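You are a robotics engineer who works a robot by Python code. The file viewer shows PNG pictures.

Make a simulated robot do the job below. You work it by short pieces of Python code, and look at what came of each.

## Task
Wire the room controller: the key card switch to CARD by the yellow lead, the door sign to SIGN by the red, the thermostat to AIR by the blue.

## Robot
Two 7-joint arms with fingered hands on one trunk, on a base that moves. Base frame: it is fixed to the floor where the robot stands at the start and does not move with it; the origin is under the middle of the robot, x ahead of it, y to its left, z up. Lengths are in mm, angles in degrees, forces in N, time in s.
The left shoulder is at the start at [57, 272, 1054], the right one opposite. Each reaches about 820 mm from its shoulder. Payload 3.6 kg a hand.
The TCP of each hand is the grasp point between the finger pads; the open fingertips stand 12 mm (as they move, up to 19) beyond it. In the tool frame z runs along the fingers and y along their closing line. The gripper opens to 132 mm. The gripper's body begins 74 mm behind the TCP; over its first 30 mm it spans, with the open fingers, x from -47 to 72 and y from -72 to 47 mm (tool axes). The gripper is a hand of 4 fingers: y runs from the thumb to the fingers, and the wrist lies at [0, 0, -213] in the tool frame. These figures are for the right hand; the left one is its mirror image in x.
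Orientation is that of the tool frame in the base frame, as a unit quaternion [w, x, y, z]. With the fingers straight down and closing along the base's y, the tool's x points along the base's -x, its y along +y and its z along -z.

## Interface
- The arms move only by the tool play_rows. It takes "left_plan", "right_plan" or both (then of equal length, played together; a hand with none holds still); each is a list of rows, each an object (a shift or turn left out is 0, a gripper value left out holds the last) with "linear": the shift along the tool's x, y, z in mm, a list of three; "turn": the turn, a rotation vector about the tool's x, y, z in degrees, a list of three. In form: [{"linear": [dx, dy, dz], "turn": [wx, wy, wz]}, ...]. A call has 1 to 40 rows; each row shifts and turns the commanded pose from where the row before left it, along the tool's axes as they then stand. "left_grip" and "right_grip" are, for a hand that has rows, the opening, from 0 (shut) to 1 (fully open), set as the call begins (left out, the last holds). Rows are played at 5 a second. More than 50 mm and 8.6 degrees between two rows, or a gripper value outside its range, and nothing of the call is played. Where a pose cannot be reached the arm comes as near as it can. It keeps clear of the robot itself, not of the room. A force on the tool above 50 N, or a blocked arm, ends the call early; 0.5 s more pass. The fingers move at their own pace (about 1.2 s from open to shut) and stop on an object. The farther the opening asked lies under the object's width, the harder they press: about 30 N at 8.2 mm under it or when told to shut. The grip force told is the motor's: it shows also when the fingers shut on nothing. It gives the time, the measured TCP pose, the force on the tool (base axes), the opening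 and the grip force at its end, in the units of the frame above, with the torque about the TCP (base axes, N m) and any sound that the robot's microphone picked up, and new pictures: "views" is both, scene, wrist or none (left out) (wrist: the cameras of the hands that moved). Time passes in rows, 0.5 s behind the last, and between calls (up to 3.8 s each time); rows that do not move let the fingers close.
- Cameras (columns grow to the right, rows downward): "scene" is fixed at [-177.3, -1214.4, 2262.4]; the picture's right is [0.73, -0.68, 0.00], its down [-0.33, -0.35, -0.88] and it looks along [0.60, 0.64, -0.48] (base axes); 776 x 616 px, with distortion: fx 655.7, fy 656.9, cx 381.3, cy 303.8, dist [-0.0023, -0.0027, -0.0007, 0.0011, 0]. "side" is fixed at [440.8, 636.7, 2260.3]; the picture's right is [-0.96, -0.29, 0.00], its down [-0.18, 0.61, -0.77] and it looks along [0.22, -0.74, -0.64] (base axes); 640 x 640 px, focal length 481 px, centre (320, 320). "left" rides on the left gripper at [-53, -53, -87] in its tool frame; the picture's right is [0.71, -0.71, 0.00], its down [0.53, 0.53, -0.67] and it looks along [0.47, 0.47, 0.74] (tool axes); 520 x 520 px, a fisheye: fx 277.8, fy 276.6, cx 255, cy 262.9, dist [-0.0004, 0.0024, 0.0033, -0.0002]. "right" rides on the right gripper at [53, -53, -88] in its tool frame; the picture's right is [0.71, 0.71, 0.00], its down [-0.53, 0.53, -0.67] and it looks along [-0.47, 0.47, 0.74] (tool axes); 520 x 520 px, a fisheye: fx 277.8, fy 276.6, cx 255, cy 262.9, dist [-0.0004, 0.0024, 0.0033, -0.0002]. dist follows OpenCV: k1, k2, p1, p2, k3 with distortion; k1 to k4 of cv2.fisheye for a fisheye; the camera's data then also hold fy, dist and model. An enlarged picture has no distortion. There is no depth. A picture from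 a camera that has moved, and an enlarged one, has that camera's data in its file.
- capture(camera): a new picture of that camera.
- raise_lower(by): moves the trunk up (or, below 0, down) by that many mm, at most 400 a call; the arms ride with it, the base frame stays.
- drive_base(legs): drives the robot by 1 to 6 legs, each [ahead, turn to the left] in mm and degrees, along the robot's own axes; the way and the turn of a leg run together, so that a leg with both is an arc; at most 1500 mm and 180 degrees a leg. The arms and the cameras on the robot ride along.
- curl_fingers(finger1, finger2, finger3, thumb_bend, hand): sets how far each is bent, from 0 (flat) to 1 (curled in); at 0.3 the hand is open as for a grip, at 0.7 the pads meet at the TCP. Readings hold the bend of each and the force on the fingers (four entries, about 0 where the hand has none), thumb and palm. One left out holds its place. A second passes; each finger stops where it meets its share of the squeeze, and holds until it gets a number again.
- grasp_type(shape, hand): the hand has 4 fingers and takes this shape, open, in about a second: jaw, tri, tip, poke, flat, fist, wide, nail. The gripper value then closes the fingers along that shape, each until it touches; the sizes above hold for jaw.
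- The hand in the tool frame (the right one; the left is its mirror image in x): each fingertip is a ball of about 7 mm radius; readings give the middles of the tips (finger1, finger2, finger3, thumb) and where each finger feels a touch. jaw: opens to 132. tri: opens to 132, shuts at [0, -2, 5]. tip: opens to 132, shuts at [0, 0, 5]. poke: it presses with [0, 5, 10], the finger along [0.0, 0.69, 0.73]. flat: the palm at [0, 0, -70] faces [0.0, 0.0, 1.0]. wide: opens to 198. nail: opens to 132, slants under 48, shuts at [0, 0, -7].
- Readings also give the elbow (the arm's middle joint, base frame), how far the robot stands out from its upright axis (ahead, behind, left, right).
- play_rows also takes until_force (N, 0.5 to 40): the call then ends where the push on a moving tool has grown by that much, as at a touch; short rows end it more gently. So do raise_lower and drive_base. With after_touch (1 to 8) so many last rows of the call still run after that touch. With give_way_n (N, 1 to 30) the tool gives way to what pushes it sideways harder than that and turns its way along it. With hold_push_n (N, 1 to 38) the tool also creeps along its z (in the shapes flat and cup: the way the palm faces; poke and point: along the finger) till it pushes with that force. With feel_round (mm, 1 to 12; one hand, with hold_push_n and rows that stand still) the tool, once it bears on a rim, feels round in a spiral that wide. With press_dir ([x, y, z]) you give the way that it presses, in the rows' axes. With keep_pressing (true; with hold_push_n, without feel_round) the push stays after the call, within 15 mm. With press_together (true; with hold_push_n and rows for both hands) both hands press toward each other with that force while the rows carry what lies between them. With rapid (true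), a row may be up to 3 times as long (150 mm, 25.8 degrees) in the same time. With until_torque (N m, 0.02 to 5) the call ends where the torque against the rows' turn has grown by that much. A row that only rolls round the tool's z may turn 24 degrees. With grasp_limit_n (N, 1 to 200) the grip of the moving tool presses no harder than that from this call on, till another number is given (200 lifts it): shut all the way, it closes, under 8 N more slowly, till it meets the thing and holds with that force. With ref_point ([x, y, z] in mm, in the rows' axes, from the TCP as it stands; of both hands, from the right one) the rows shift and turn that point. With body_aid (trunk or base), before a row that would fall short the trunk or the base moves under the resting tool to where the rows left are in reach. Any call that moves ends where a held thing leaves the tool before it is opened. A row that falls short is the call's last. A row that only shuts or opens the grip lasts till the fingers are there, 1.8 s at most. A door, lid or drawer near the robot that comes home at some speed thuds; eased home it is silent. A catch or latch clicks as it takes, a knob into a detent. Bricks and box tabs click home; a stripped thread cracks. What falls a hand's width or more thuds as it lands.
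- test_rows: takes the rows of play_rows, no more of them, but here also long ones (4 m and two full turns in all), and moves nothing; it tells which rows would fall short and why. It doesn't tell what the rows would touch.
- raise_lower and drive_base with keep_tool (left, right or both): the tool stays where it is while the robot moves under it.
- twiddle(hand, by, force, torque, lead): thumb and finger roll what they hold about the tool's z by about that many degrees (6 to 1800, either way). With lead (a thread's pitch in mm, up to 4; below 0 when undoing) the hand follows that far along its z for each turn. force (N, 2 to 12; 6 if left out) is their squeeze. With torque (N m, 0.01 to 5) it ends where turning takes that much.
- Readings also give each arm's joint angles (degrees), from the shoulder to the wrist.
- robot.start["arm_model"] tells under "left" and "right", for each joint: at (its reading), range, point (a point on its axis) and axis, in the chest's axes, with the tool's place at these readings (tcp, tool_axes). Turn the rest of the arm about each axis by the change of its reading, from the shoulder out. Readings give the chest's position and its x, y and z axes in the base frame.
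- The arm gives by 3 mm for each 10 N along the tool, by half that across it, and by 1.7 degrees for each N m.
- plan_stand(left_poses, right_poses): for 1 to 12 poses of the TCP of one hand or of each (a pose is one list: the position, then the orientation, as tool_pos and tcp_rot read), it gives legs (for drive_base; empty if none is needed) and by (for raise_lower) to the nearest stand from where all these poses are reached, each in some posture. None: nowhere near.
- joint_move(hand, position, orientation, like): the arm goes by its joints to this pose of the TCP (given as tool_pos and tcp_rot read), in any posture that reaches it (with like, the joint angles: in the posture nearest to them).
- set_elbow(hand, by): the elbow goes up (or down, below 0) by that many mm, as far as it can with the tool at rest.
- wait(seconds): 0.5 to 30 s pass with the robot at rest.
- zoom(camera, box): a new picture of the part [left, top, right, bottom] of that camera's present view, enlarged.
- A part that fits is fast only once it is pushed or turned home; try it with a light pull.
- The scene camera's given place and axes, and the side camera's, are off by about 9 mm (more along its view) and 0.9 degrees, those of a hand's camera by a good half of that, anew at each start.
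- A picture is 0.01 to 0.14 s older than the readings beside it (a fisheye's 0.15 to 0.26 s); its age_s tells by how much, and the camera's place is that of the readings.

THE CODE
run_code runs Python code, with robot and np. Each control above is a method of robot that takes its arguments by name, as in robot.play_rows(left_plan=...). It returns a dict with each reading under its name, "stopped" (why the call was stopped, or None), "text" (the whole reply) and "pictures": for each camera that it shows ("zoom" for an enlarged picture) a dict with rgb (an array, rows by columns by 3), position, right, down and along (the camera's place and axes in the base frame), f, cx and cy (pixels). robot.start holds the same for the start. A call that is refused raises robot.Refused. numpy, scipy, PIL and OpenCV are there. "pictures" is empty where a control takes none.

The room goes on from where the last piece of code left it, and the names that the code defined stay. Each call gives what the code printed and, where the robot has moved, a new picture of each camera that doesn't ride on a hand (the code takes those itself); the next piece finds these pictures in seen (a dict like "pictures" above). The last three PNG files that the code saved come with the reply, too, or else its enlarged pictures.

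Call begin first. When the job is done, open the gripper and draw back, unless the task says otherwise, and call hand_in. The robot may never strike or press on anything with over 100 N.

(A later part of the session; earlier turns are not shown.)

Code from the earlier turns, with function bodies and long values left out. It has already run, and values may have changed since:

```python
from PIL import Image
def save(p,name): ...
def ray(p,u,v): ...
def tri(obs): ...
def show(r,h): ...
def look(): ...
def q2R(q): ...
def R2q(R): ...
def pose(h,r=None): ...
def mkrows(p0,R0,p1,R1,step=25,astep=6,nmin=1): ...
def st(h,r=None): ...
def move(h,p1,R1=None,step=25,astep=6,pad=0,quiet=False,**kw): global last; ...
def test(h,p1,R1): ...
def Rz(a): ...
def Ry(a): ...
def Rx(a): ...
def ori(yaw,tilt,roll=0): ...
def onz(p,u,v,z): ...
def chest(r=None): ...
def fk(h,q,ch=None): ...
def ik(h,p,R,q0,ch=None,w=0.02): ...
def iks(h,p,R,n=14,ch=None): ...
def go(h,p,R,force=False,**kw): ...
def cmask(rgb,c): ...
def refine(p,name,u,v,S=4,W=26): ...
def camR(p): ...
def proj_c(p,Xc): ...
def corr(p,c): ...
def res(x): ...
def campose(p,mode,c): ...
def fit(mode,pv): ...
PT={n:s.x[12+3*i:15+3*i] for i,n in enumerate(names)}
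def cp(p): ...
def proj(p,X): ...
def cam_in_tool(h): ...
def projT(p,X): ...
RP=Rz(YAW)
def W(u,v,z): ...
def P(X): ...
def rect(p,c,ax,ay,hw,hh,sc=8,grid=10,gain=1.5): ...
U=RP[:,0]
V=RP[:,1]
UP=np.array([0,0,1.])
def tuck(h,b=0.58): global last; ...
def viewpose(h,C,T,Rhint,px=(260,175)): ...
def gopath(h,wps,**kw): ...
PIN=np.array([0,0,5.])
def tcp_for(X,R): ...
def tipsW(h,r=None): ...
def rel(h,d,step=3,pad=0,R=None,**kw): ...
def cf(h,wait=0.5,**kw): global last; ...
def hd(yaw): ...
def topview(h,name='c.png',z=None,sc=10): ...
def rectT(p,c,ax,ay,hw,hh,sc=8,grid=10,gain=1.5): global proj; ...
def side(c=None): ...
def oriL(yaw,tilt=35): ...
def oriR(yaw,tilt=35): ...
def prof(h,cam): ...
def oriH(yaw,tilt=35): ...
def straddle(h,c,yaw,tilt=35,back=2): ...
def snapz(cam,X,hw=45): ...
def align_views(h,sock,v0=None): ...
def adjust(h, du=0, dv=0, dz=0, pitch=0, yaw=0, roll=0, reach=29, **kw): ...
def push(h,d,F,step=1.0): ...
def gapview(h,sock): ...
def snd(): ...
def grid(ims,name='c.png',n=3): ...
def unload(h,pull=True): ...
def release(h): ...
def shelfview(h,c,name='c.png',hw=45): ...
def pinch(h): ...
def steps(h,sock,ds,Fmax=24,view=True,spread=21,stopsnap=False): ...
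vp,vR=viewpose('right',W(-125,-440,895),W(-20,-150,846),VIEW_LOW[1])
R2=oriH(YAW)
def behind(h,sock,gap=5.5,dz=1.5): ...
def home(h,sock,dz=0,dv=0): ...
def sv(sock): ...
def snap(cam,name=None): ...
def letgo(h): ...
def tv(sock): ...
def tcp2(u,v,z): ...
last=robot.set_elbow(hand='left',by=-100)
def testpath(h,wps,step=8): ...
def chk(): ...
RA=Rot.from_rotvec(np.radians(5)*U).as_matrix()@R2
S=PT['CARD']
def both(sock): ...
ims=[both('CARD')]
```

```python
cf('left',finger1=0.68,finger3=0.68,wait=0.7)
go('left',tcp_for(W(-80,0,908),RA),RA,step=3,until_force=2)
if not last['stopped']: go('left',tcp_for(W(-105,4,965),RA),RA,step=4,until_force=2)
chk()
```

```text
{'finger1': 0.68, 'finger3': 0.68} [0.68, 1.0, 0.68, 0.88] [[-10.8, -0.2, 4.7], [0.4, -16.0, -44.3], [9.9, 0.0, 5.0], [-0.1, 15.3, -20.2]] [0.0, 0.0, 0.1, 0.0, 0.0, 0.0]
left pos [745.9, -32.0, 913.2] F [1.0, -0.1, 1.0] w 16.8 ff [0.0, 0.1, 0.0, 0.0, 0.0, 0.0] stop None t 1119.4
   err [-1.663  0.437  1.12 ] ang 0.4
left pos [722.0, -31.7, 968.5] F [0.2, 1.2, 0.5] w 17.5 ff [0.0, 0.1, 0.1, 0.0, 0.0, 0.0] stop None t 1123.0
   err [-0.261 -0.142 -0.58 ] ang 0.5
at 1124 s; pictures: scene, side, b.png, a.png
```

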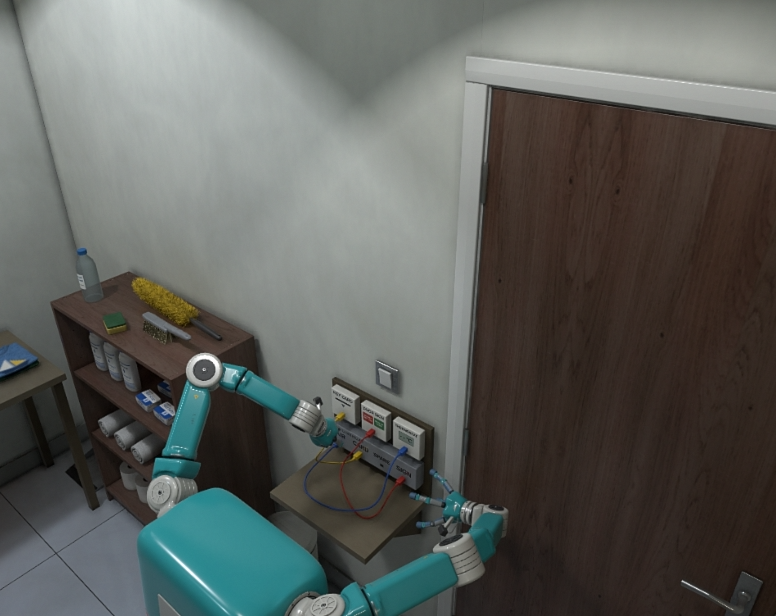

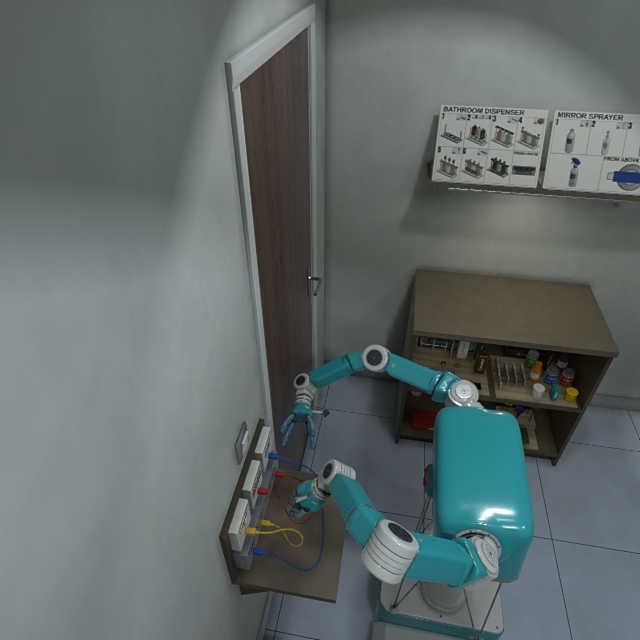

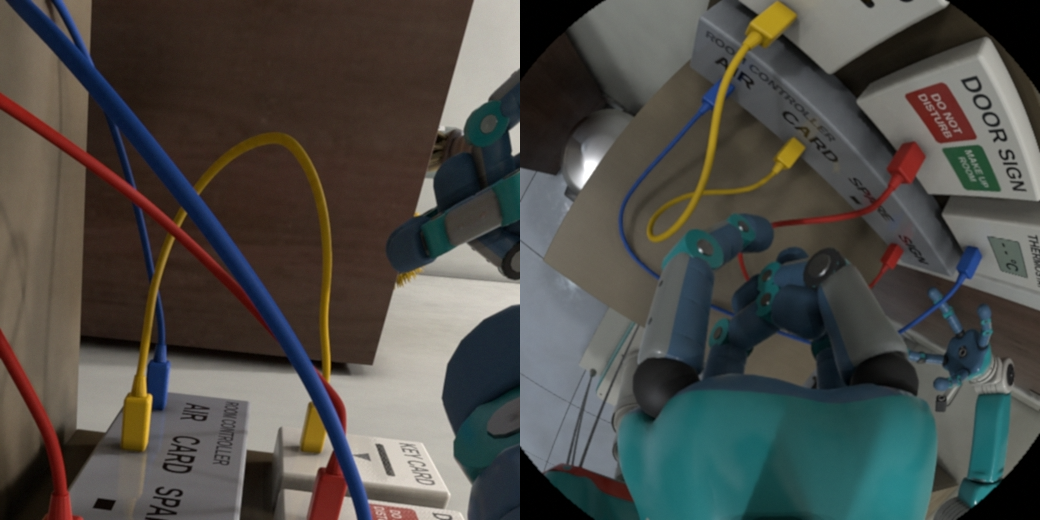

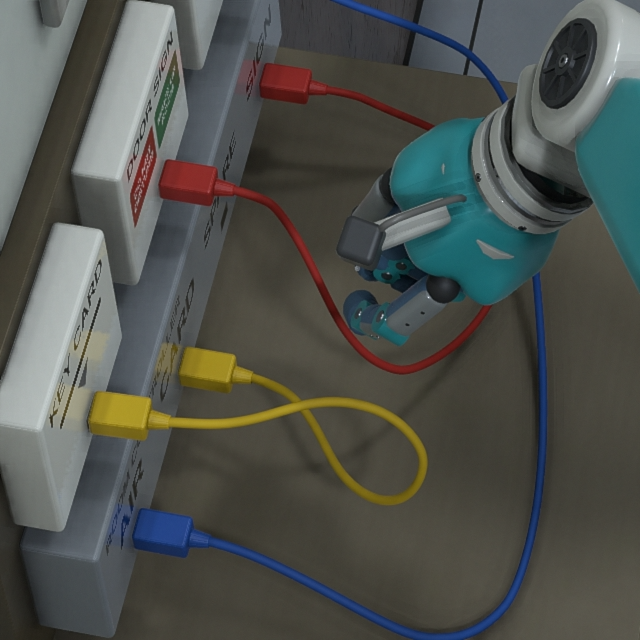

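```python
go('left',tcp_for(W(-90,4,1005),R2),R2,step=10,quiet=True)
def scan():
    ims={}
    go('left',tcp_for(W(-18,-205,995),R2),R2,step=10,until_force=4,quiet=True)
    ims['THERM']=tv('THERM'); ims['SIGN']=tv('SIGN')
    go('left',tcp_for(W(-18,-85,995),R2),R2,step=10,until_force=4,quiet=True)
    ims['DOOR']=tv('DOOR'); ims['CARD']=tv('CARD')
    go('left',tcp_for(W(-18,45,995),R2),R2,step=10,until_force=4,quiet=True)
    ims['KEY']=tv('KEY'); ims['AIR']=tv('AIR')
    grid([ims[k] for k in ['KEY','DOOR','THERM','AIR','CARD','SIGN']])
scan()
go('right',vp+UP*92+V*55,vR,step=15,quiet=True)
Image.fromarray(np.hstack([sv('KEY'),sv('DOOR'),sv('THERM')])).save('a.png')
```

```text
THERM [ -27. -153. 1102.]
SIGN [ -26. -151. 1102.]
DOOR [ -26.  -32. 1101.]
CARD [ -26.  -32. 1101.]
KEY [ -29.   98. 1100.]
AIR [ -29.   98. 1100.]
at 1152 s; pictures: scene, side, c.png, a.png
```

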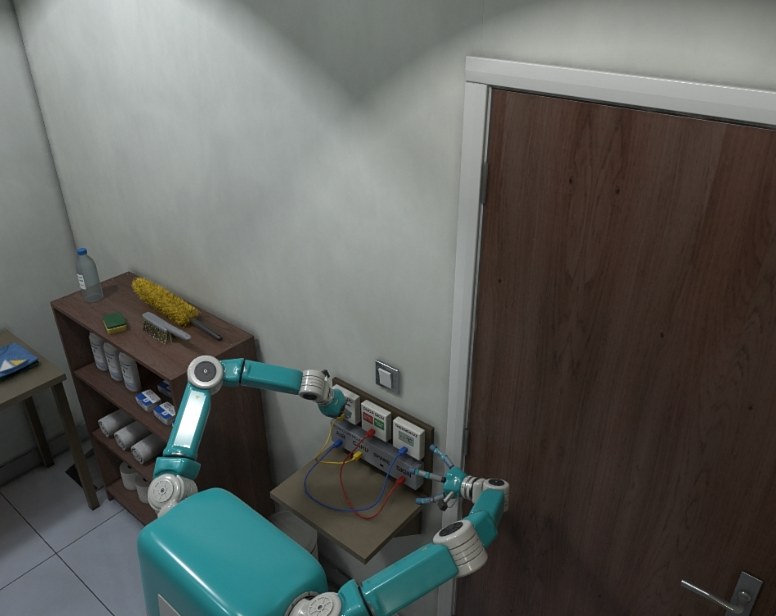

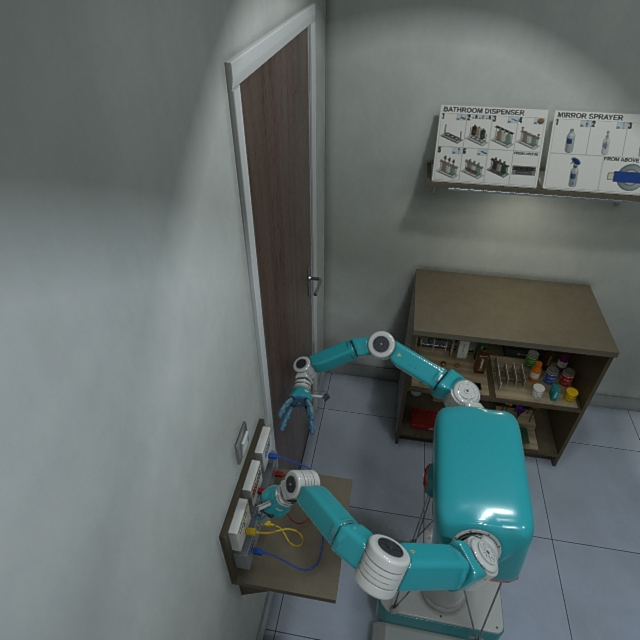

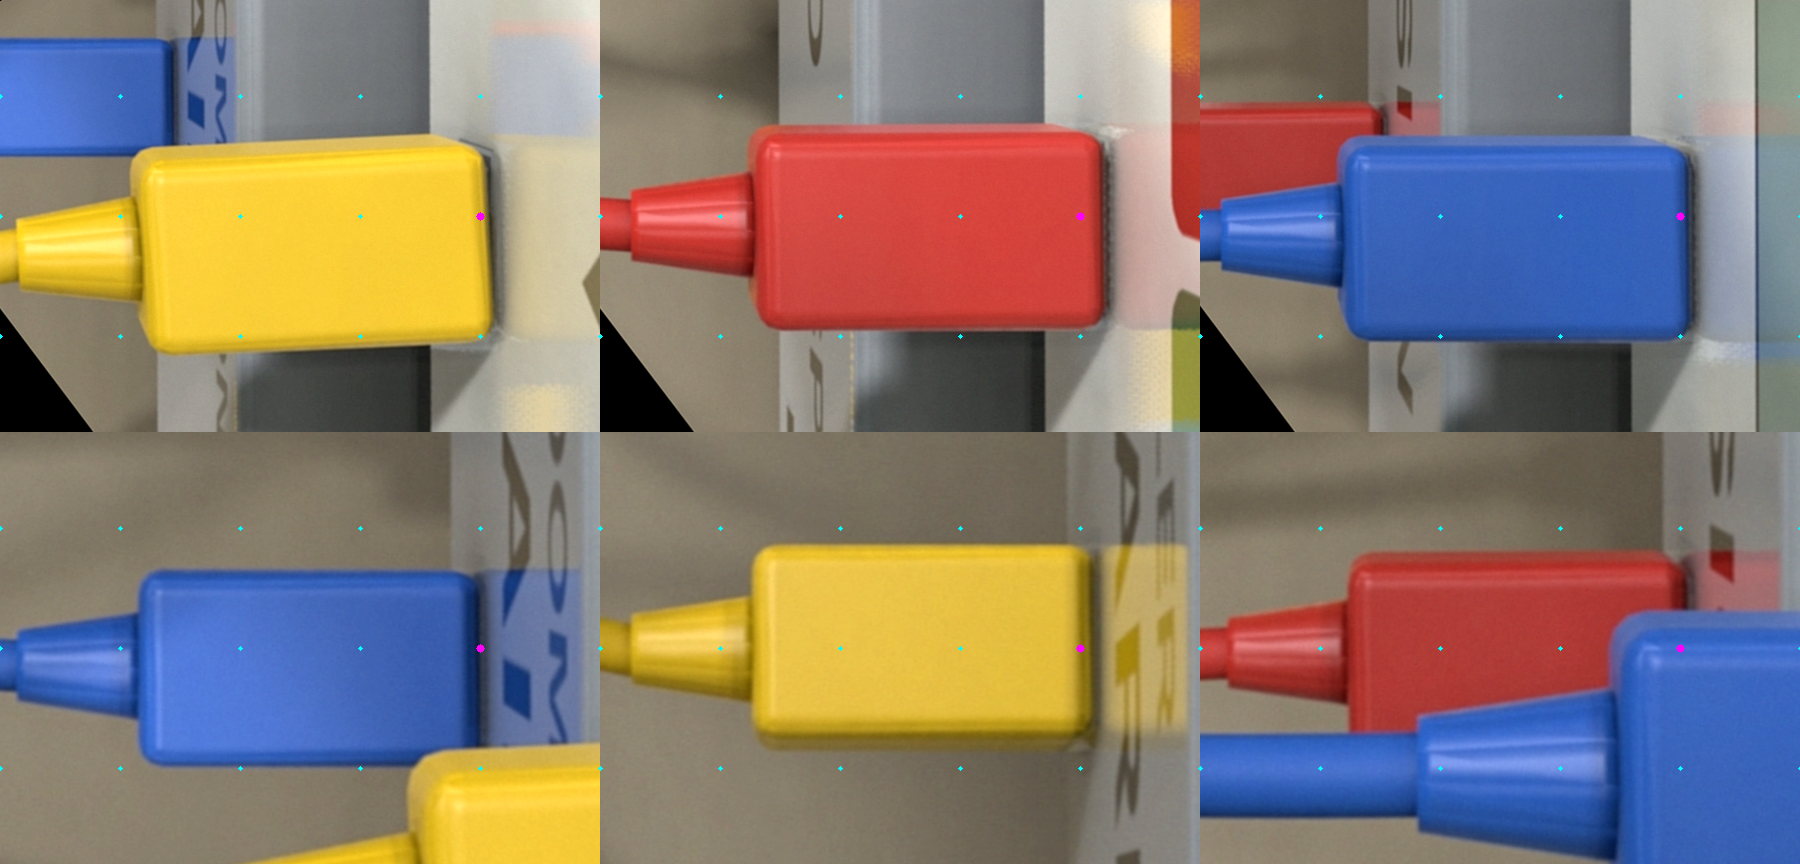

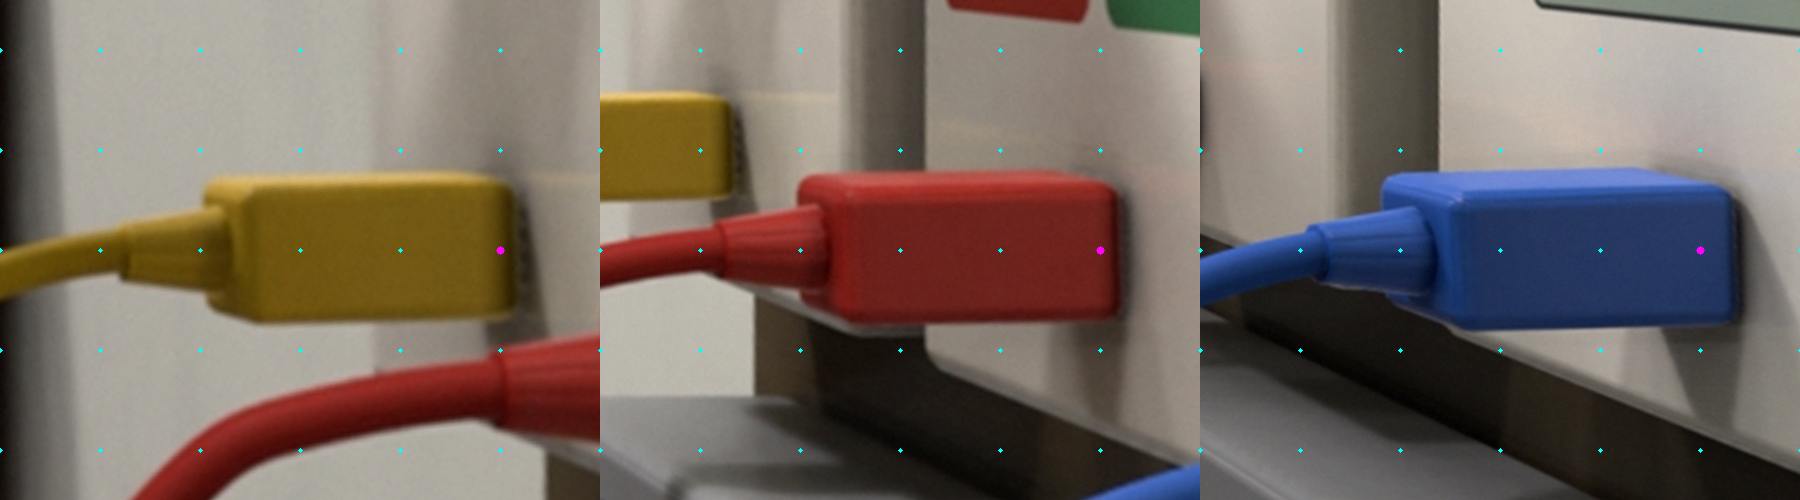

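```python
cf('left',finger1=0.635,finger3=0.635,wait=0.7)
go('left',tcp_for(W(-34,80,975),R2),R2,step=6,until_force=2.5,quiet=True)
go('left',tcp_for(W(-30,80,951.5),R2),R2,step=2,until_force=2,pad=1)
zs,zt=align_views('left','KEY')
```

```text
{'finger1': 0.635, 'finger3': 0.635} [0.63, 1.0, 0.63, 0.88] [[-18.5, 0.5, 5.0], [0.2, -15.9, -45.5], [16.9, 0.1, 5.5], [0.2, 15.8, -21.3]] [0.1, 0.0, 0.0, 0.0, 0.0, 0.0]
left pos [786.7, 53.1, 954.8] F [-0.1, 0.2, -0.2] w 20.8 ff [0.0, 0.0, 0.1, 0.0, 0.0, 0.0] stop None t 1159.3
   err [-0.548 -0.384 -0.796] ang 0.2
at 1160 s; pictures: scene, side, a.png, b.png
```

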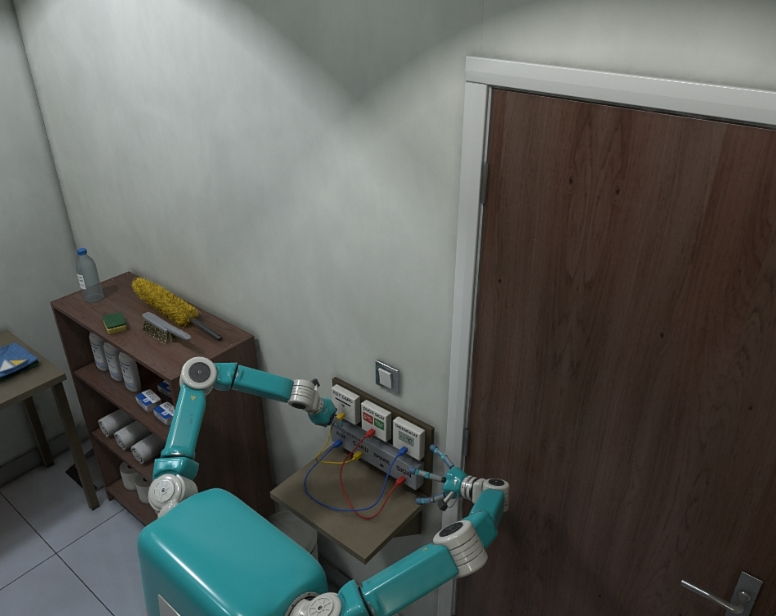

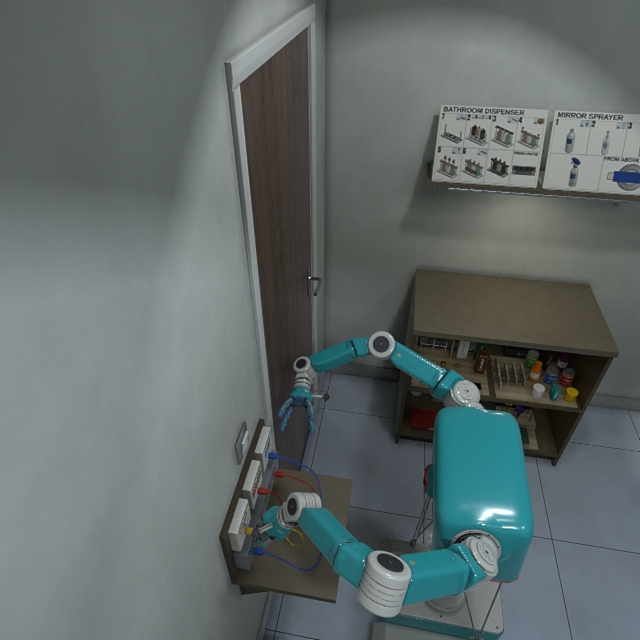

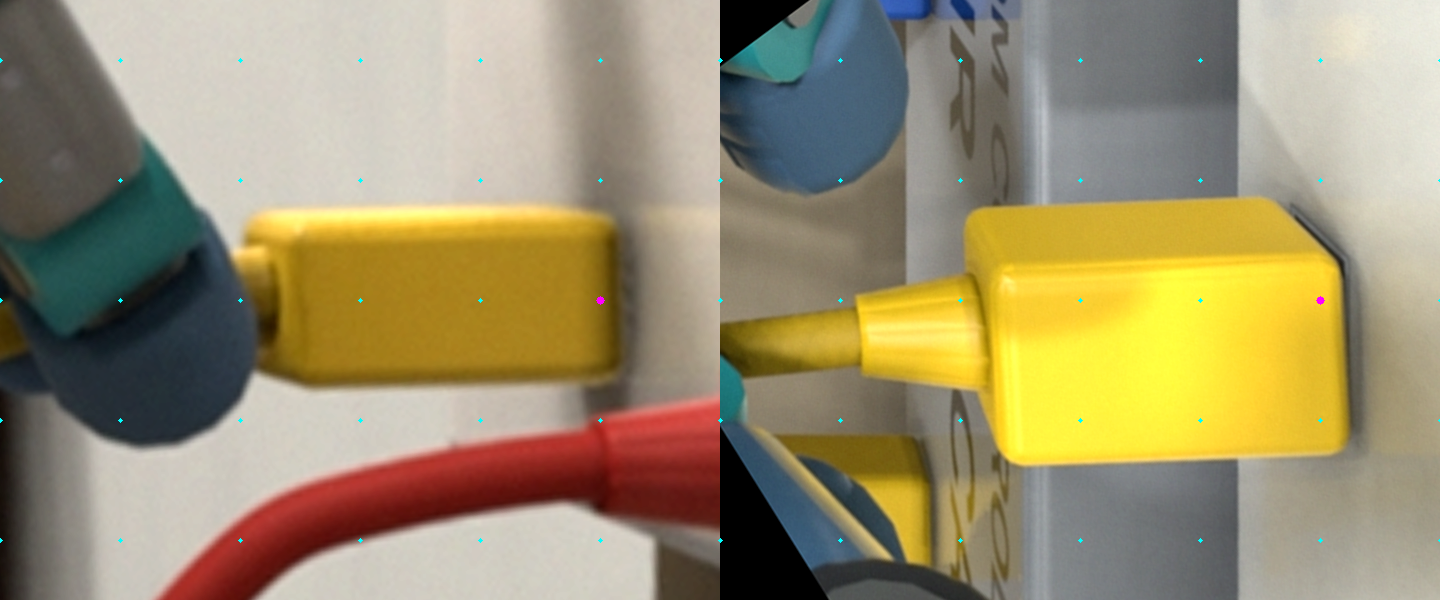

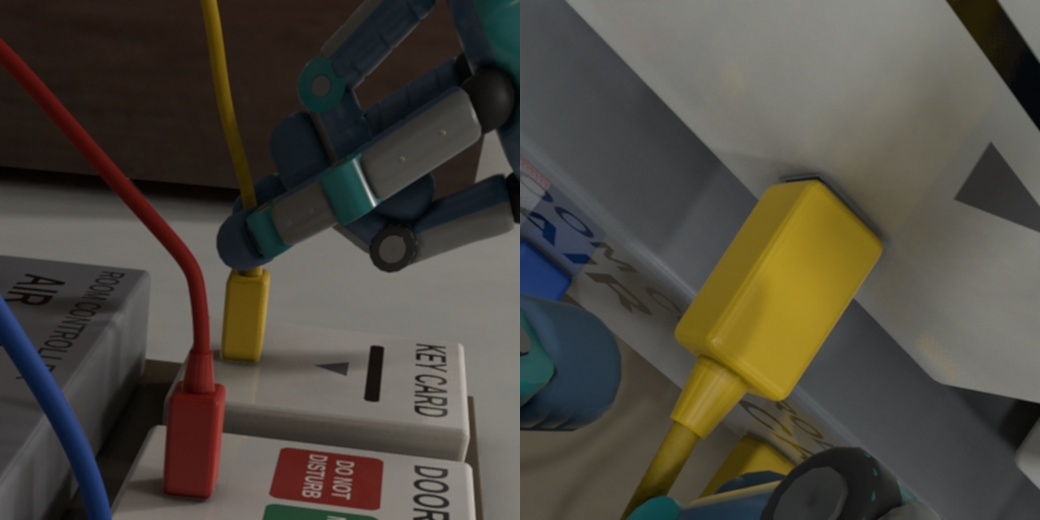

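```python
adjust('left',du=2.5,dz=2.0,dv=-0.5,quiet=True)
cf('left',finger1=0.68,finger3=0.68)
cf('left',finger1=0.705,finger3=0.705,wait=0.7)
rel('left',V*1,step=1,pad=1,quiet=True)
steps('left','KEY',[2.5,2,2,2,2,1.5,1.5,1.5,1.5],Fmax=10.5,view=False,spread=22)
Image.fromarray(both('KEY')).save('c.png')
```

```text
{'finger1': 0.68, 'finger3': 0.68} [0.68, 1.0, 0.68, 0.88] [[-10.2, -0.1, 5.2], [0.2, -15.9, -45.5], [10.2, -0.3, 5.0], [-0.8, 16.4, -20.8]] [0.0, 0.0, 0.0, 0.0, 0.0, 0.0]
{'finger1': 0.705, 'finger3': 0.705} [0.7, 1.0, 0.7, 0.89] [[-8.3, 0.2, 4.4], [0.2, -15.9, -45.5], [6.6, -1.0, 5.6], [-0.8, 16.0, -21.2]] [2.0, 0.0, 1.8, 0.0, 0.0, 0.0]
0 [-4.9 -0.1  0.1] [-26.6  79.8 953.4] [-8.3  0.2  4.4] [ 6.6 -1.   5.6] [3.0, 0.0, 2.8, 0.0, 0.0, 0.1] []
1 [-3.2  0.3  1.2] [-24.6  80.7 954.3] [-7.7  0.   7.9] [ 8.7 -0.5  6.3] [3.3, 0.0, 3.6, 0.1, 0.1, 0.0] []
2 [-4.8 -0.3  0. ] [-22.5  82.  951.3] [-8.5  0.2  4.9] [8.  0.4 4.6] [4.5, 0.0, 3.4, 0.0, 0.1, 0.0] []
3 [-9.8  2.2  2. ] [-23.   82.2 951.6] [-7.5  0.9  6. ] [7.8 0.1 6.4] [8.9, 0.0, 4.6, 0.1, 0.1, 0.1] []
4 [-10.9   1.5   1.1] [-22.8  82.1 951.4] [-7.5  0.9  6. ] [7.3 0.  6.6] [10.0, 0.1, 5.1, 0.0, 0.1, 0.0] []
at 1172 s; pictures: scene, side, c.png
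```

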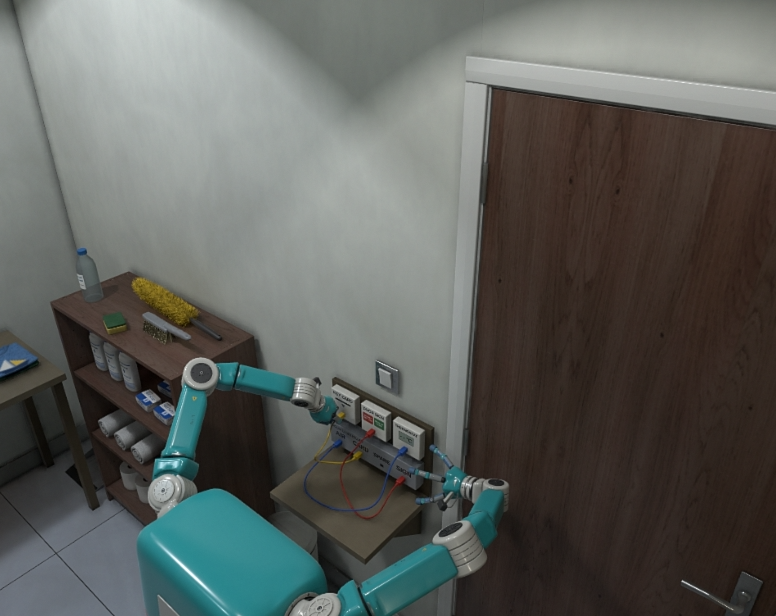

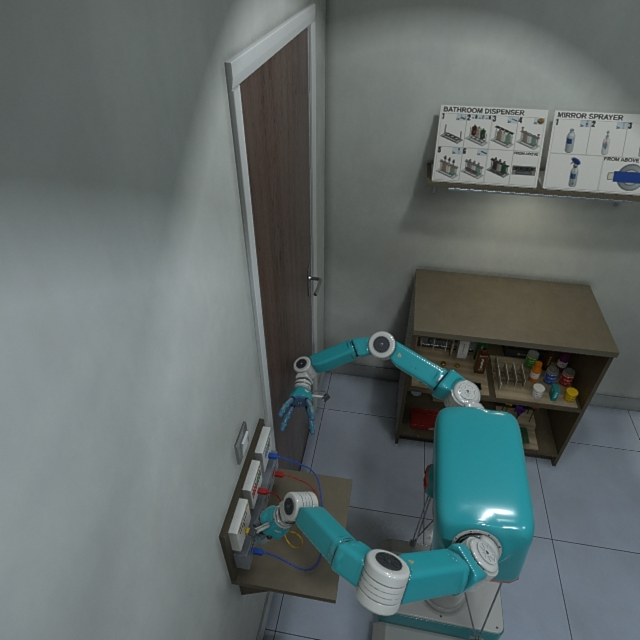

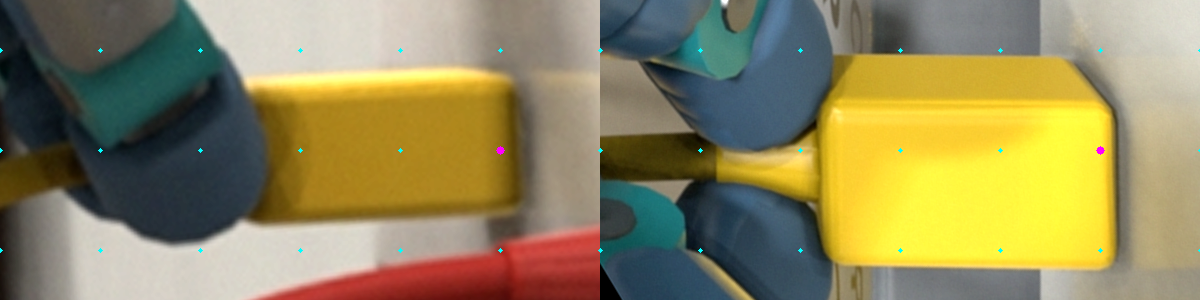

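```python
rel('left',UP*1.5+U*1.0,step=0.6,pad=2,quiet=True); print(RP.T@np.array(last['left_mean force']),snd())
ims=[both('KEY')]
for k in range(10):
    F=RP.T@np.array(last['left_mean force'])
    if F[0]>-5: break
    rel('left',-U*min(3,max(1,(-F[0]-3)*0.3)),step=1,pad=2,quiet=True)
cf('left',finger1=0.62,finger3=0.62,wait=1)
rel('left',-U*10+UP*32,step=4,until_force=2.5)
ims.append(both('KEY'))
Image.fromarray(np.vstack(ims)).save('a.png')
if not last['stopped']:
    go('left',tcp_for(W(-25,70,997),R2),R2,step=6,quiet=True); scan()
```

```text
[-12.664   2.293   0.1  ] []
{'finger1': 0.62, 'finger3': 0.62} [0.62, 1.0, 0.62, 0.9] [[-19.1, 0.3, 5.5], [0.6, -16.2, -45.8], [20.5, 0.0, 4.9], [0.1, 15.7, -20.7]] [0.1, 0.0, 0.1, 0.0, 0.0, 0.1]
left pos [785.1, 53.8, 990.5] F [0.2, 0.1, 0.1] w 21.5 ff [0.1, 0.0, 0.0, 0.0, 0.1, 0.0] stop None t 1182.0
   err [ 1.023  0.436 -0.3  ] ang 0.0
THERM [ -25. -152. 1100.]
SIGN [ -25. -152. 1099.]
DOOR [ -27.  -32. 1101.]
CARD [ -27.  -32. 1101.]
KEY [ -28.   98. 1099.]
AIR [ -28.   98. 1100.]
at 1209 s; pictures: scene, side, a.png, c.png
```

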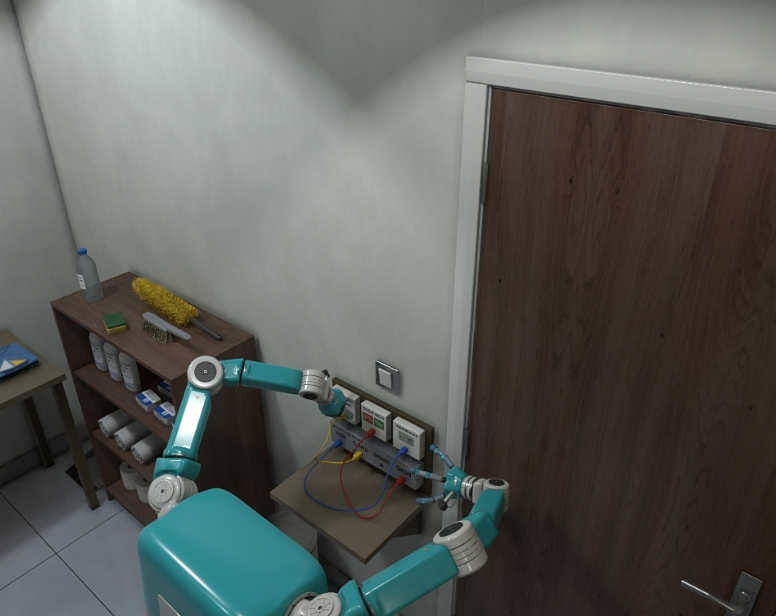

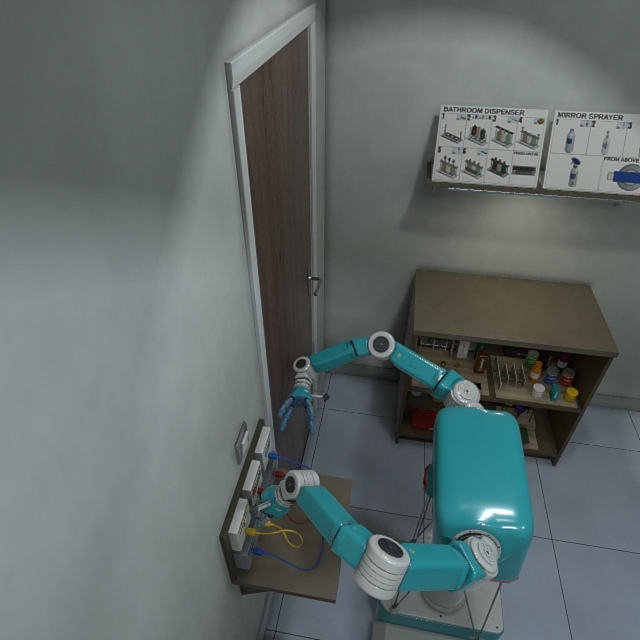

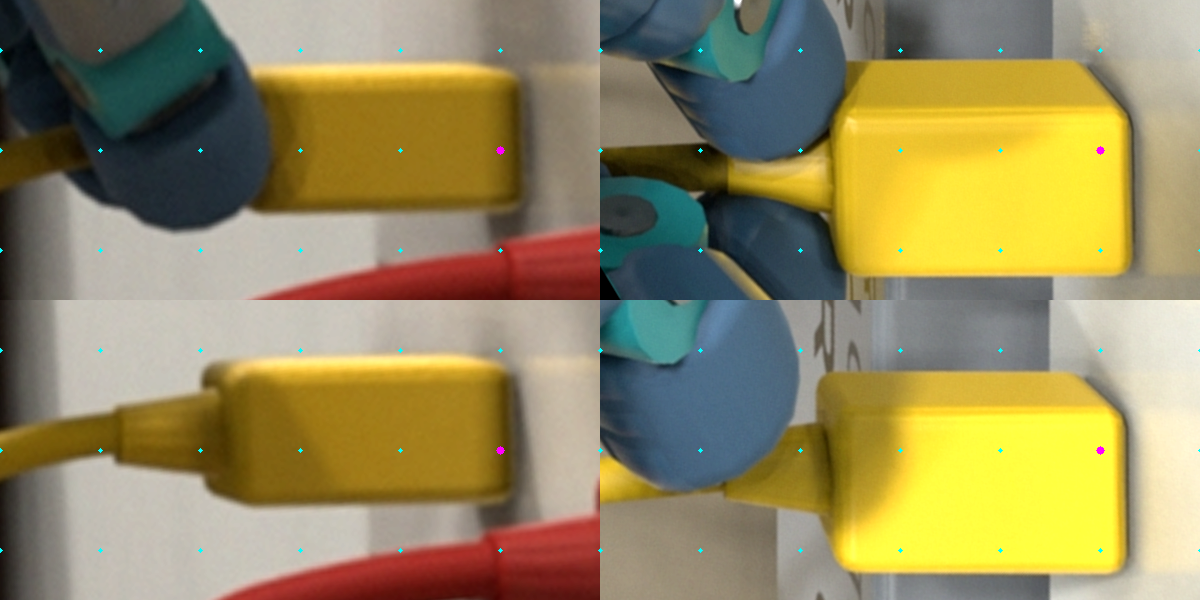

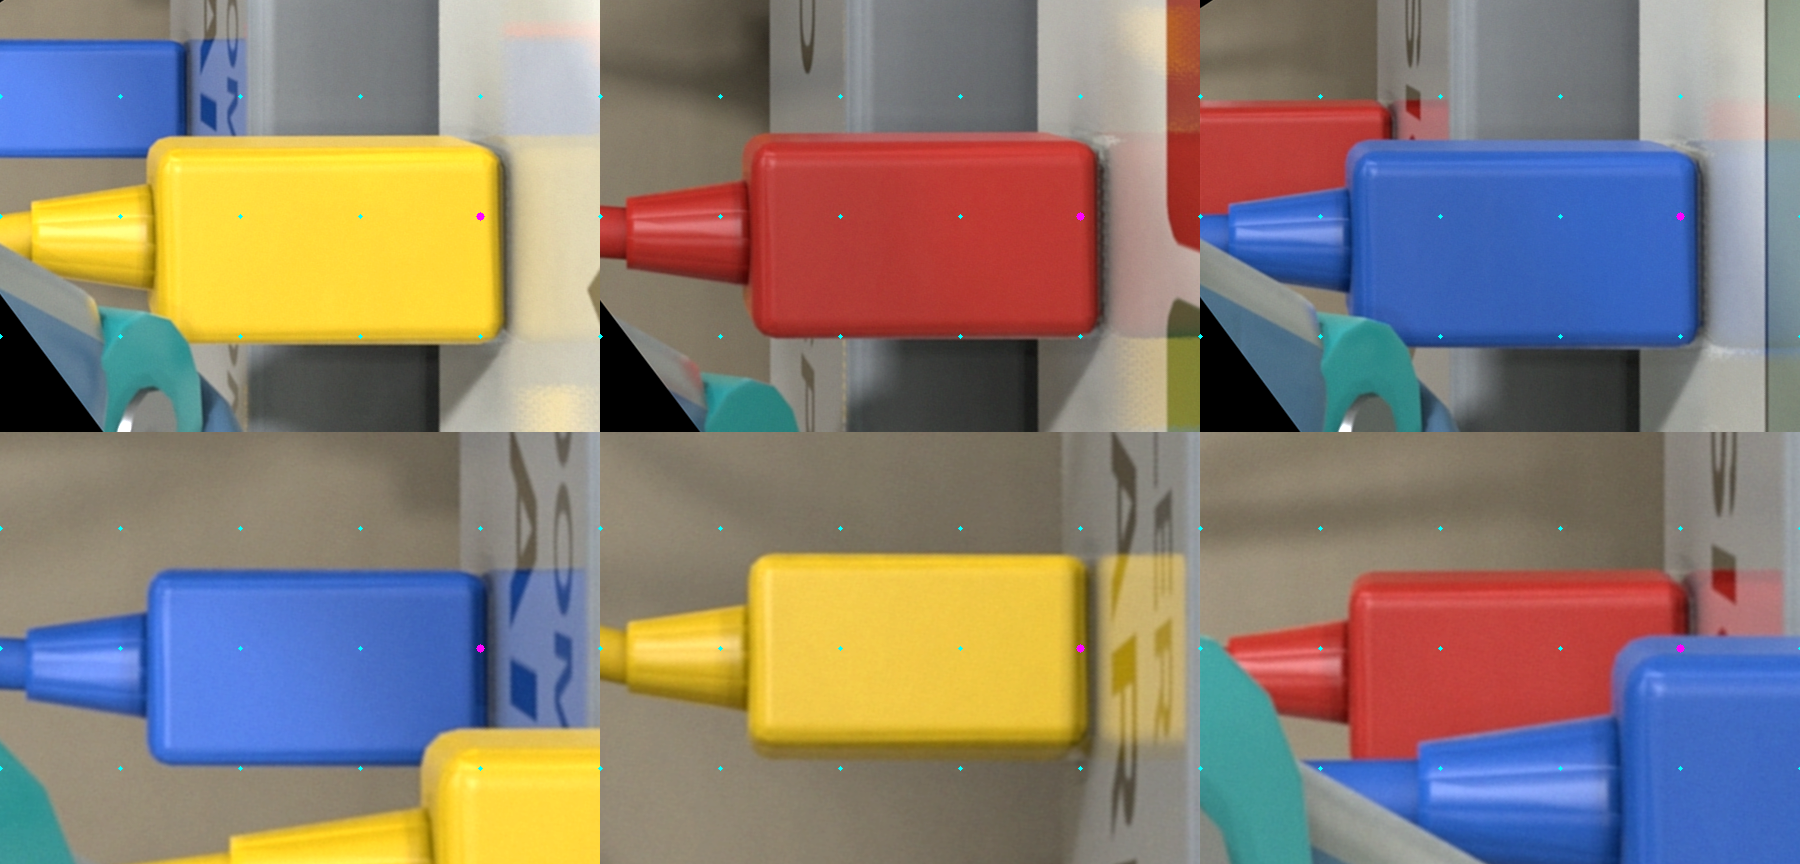

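```python
go('left',tcp_for(W(-170,190,1060),R2),R2,step=15)
p,R=pose('right'); go('right',p-U*110-V*90+UP*20,R,step=15)
cf('left',finger1=0.4,finger3=0.4,thumb_bend=0.3,wait=2.5)
cf('left',finger2=0.3,wait=2.5)
last=robot.grasp_type(shape='jaw',hand='left'); last=robot.wait(seconds=5)
print(last['left_bend'],last['left_gripper_width'],last['right_gripper_width'],last['left_mean force'],last['right_mean force'],snd())
z=robot.zoom(camera='scene',box=[290,355,450,535]); Image.fromarray(z['pictures']['zoom']['rgb']).save('a.png')
grid([sv('AIR'),sv('CARD'),sv('SIGN'),sv('KEY'),sv('DOOR'),sv('THERM')])
s0=robot.start['pictures']['scene']['rgb']; s1=robot.capture(camera='scene')['pictures']['scene']['rgb']
Image.fromarray(np.hstack([s0,s1])).save('b.png')
```

```text
left pos [634.9, 145.7, 1066.9] F [0.3, 0.5, 0.6] w 21.5 ff [0.0, 0.0, 0.1, 0.0, 0.0, 0.0] stop None t 1212.7
   err [0.175 0.364 2.804] ang 0.6
right pos [717.1, -421.1, 994.1] F [-0.6, 0.4, -0.7] w 132.2 ff [0.0, 0.0, 0.0, 0.0, 0.1, 0.1] stop None t 1215.1
   err [0.132 0.306 0.7  ] ang 0.2
{'finger1': 0.4, 'finger3': 0.4, 'thumb_bend': 0.3} [0.4, 1.0, 0.4, 0.32] [[-55.6, -0.5, 4.7], [0.9, -17.3, -39.3], [55.8, -0.3, 5.7], [0.7, -74.3, 5.1]] [0.1, 0.0, 0.0, 0.1, 0.0, 0.0]
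{'finger2': 0.3} [0.4, 0.3, 0.4, 0.32] [[-55.6, -0.5, 4.7], [0.3, 72.2, 6.5], [55.8, -0.3, 5.7], [0.0, -72.6, 5.2]] [0.1, 0.0, 0.1, 0.0, 0.0, 0.1]
[0.3, 0.3, 0.3, 0.3] 131.5 132.2 [-0.04, -0.08, 0.05] [-0.03, 0.03, 0.16] []
at 1231 s; pictures: scene, side, a.png, c.png, b.png
```

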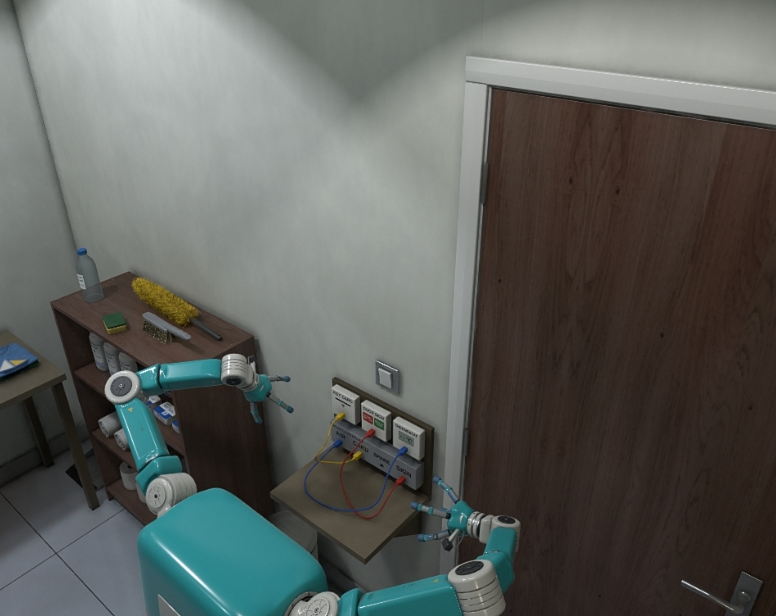

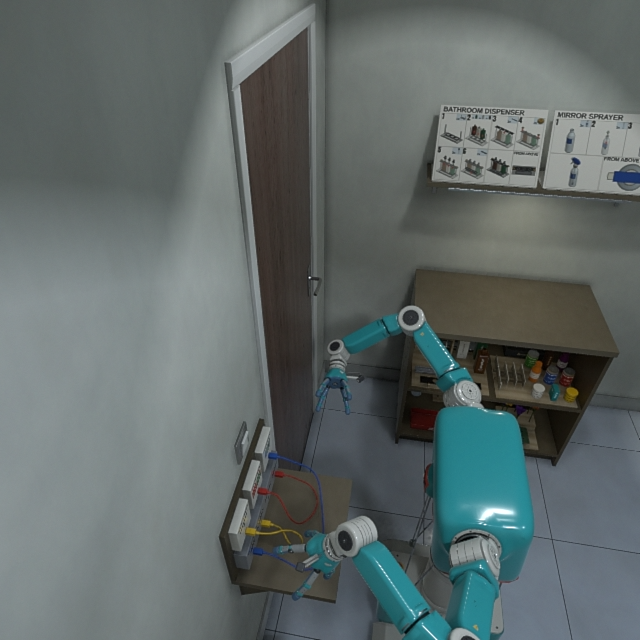

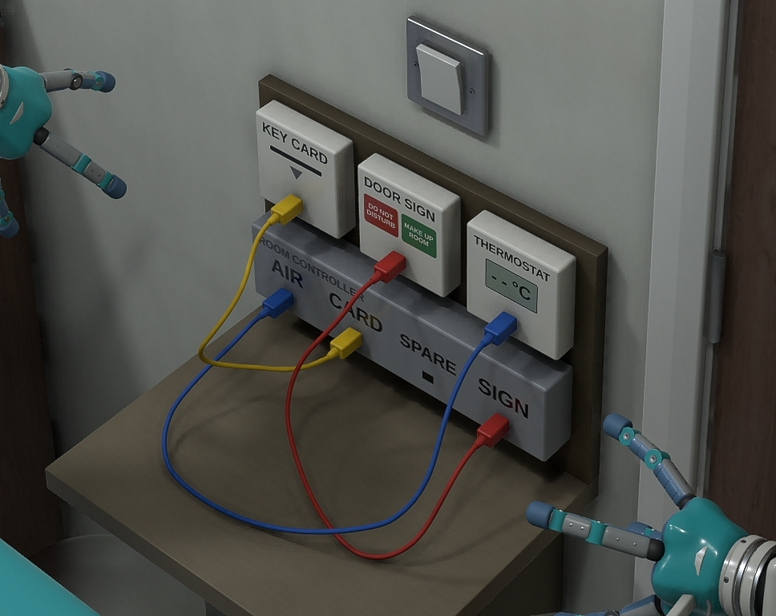

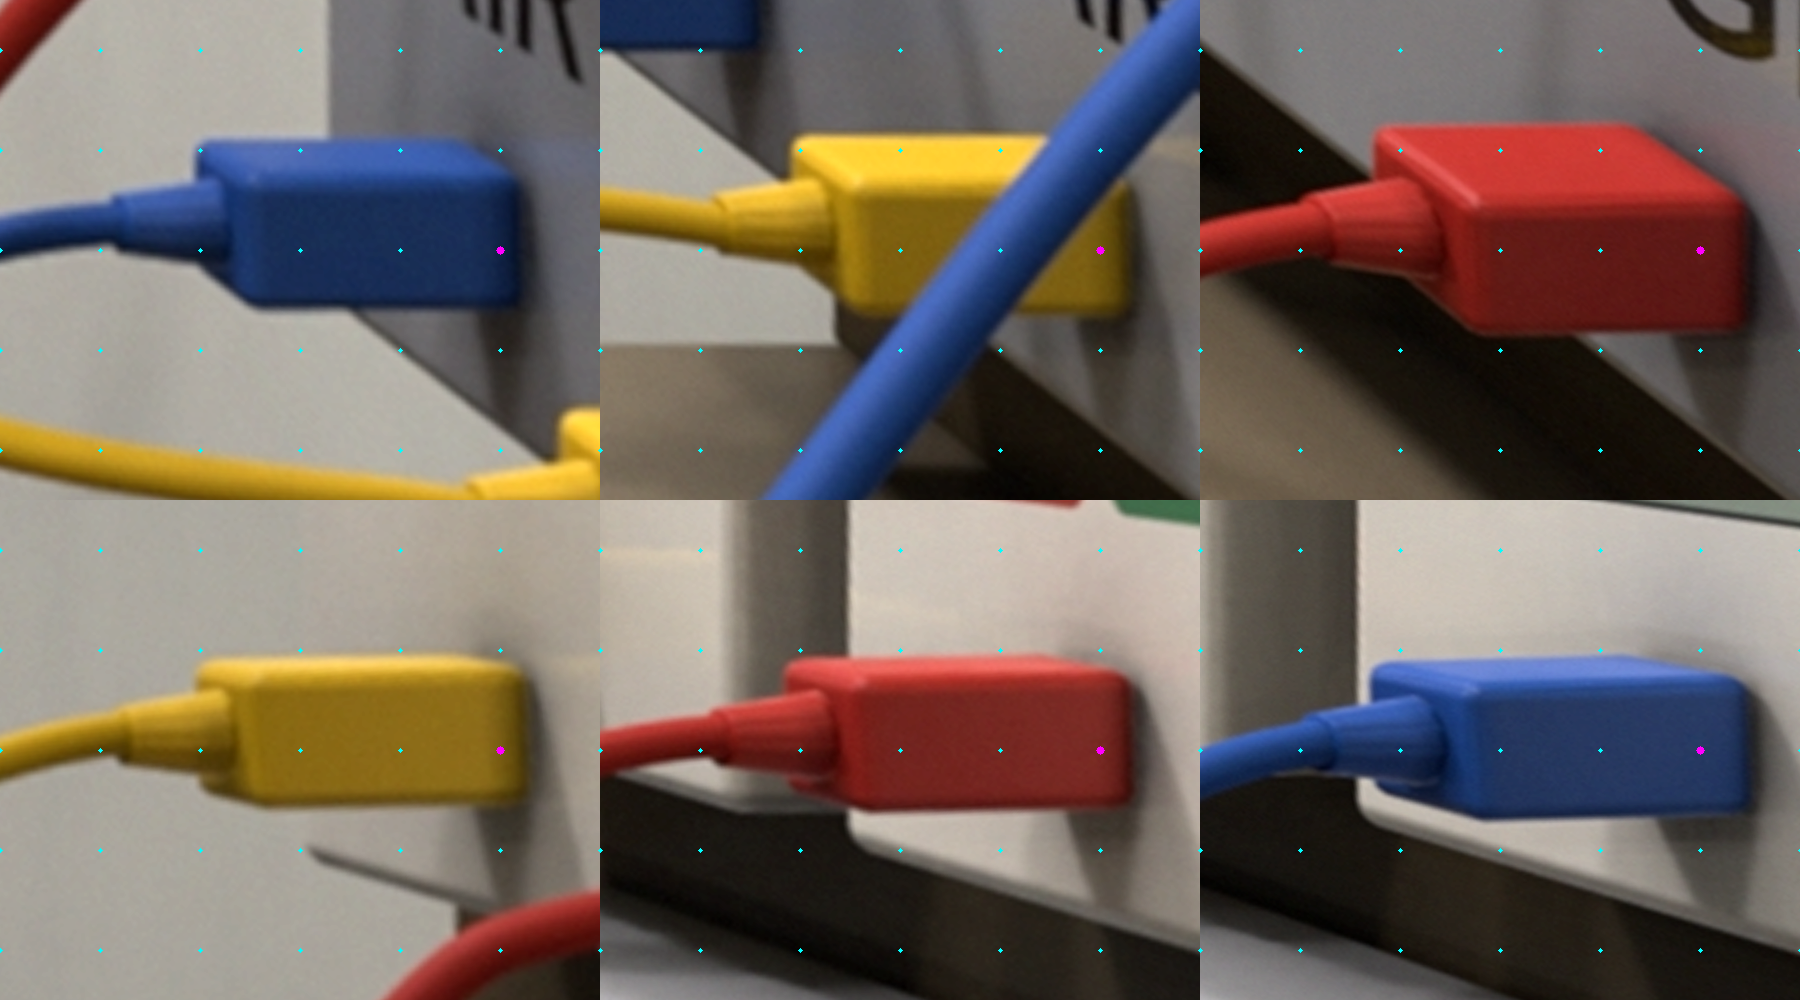

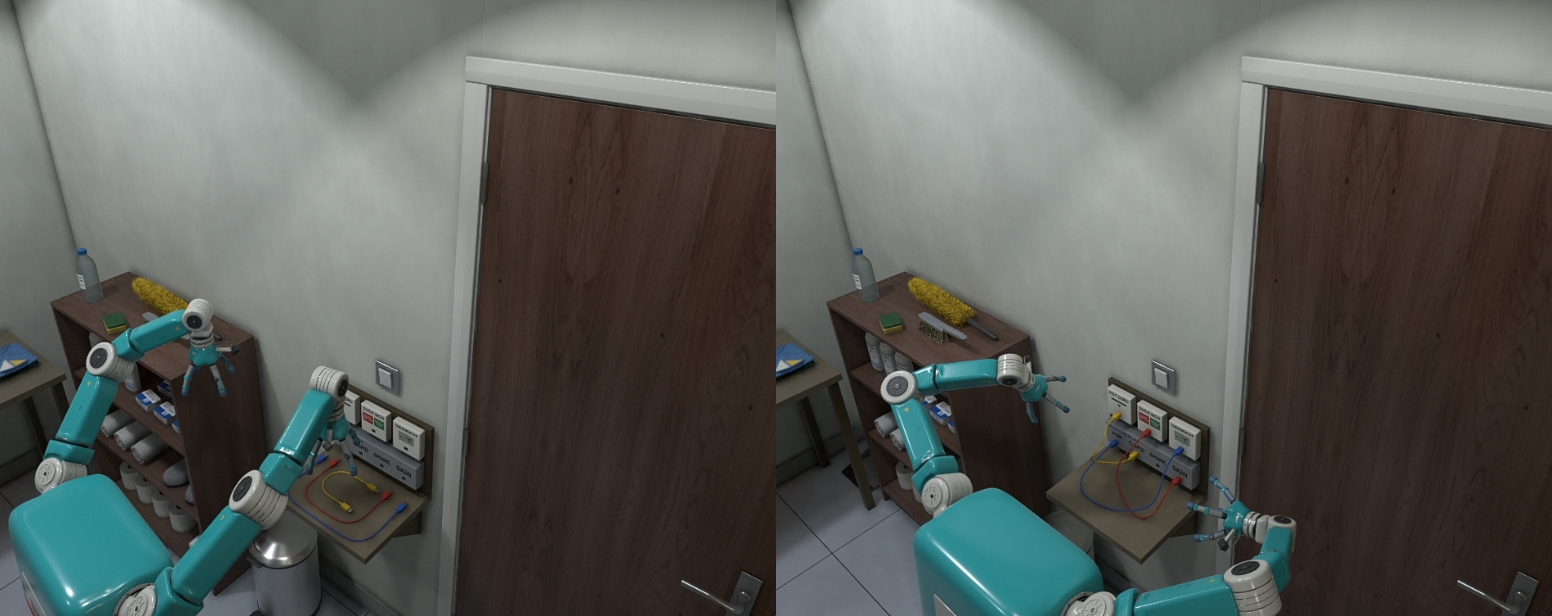

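Request:
hand_in()

```text
Handed in.
```

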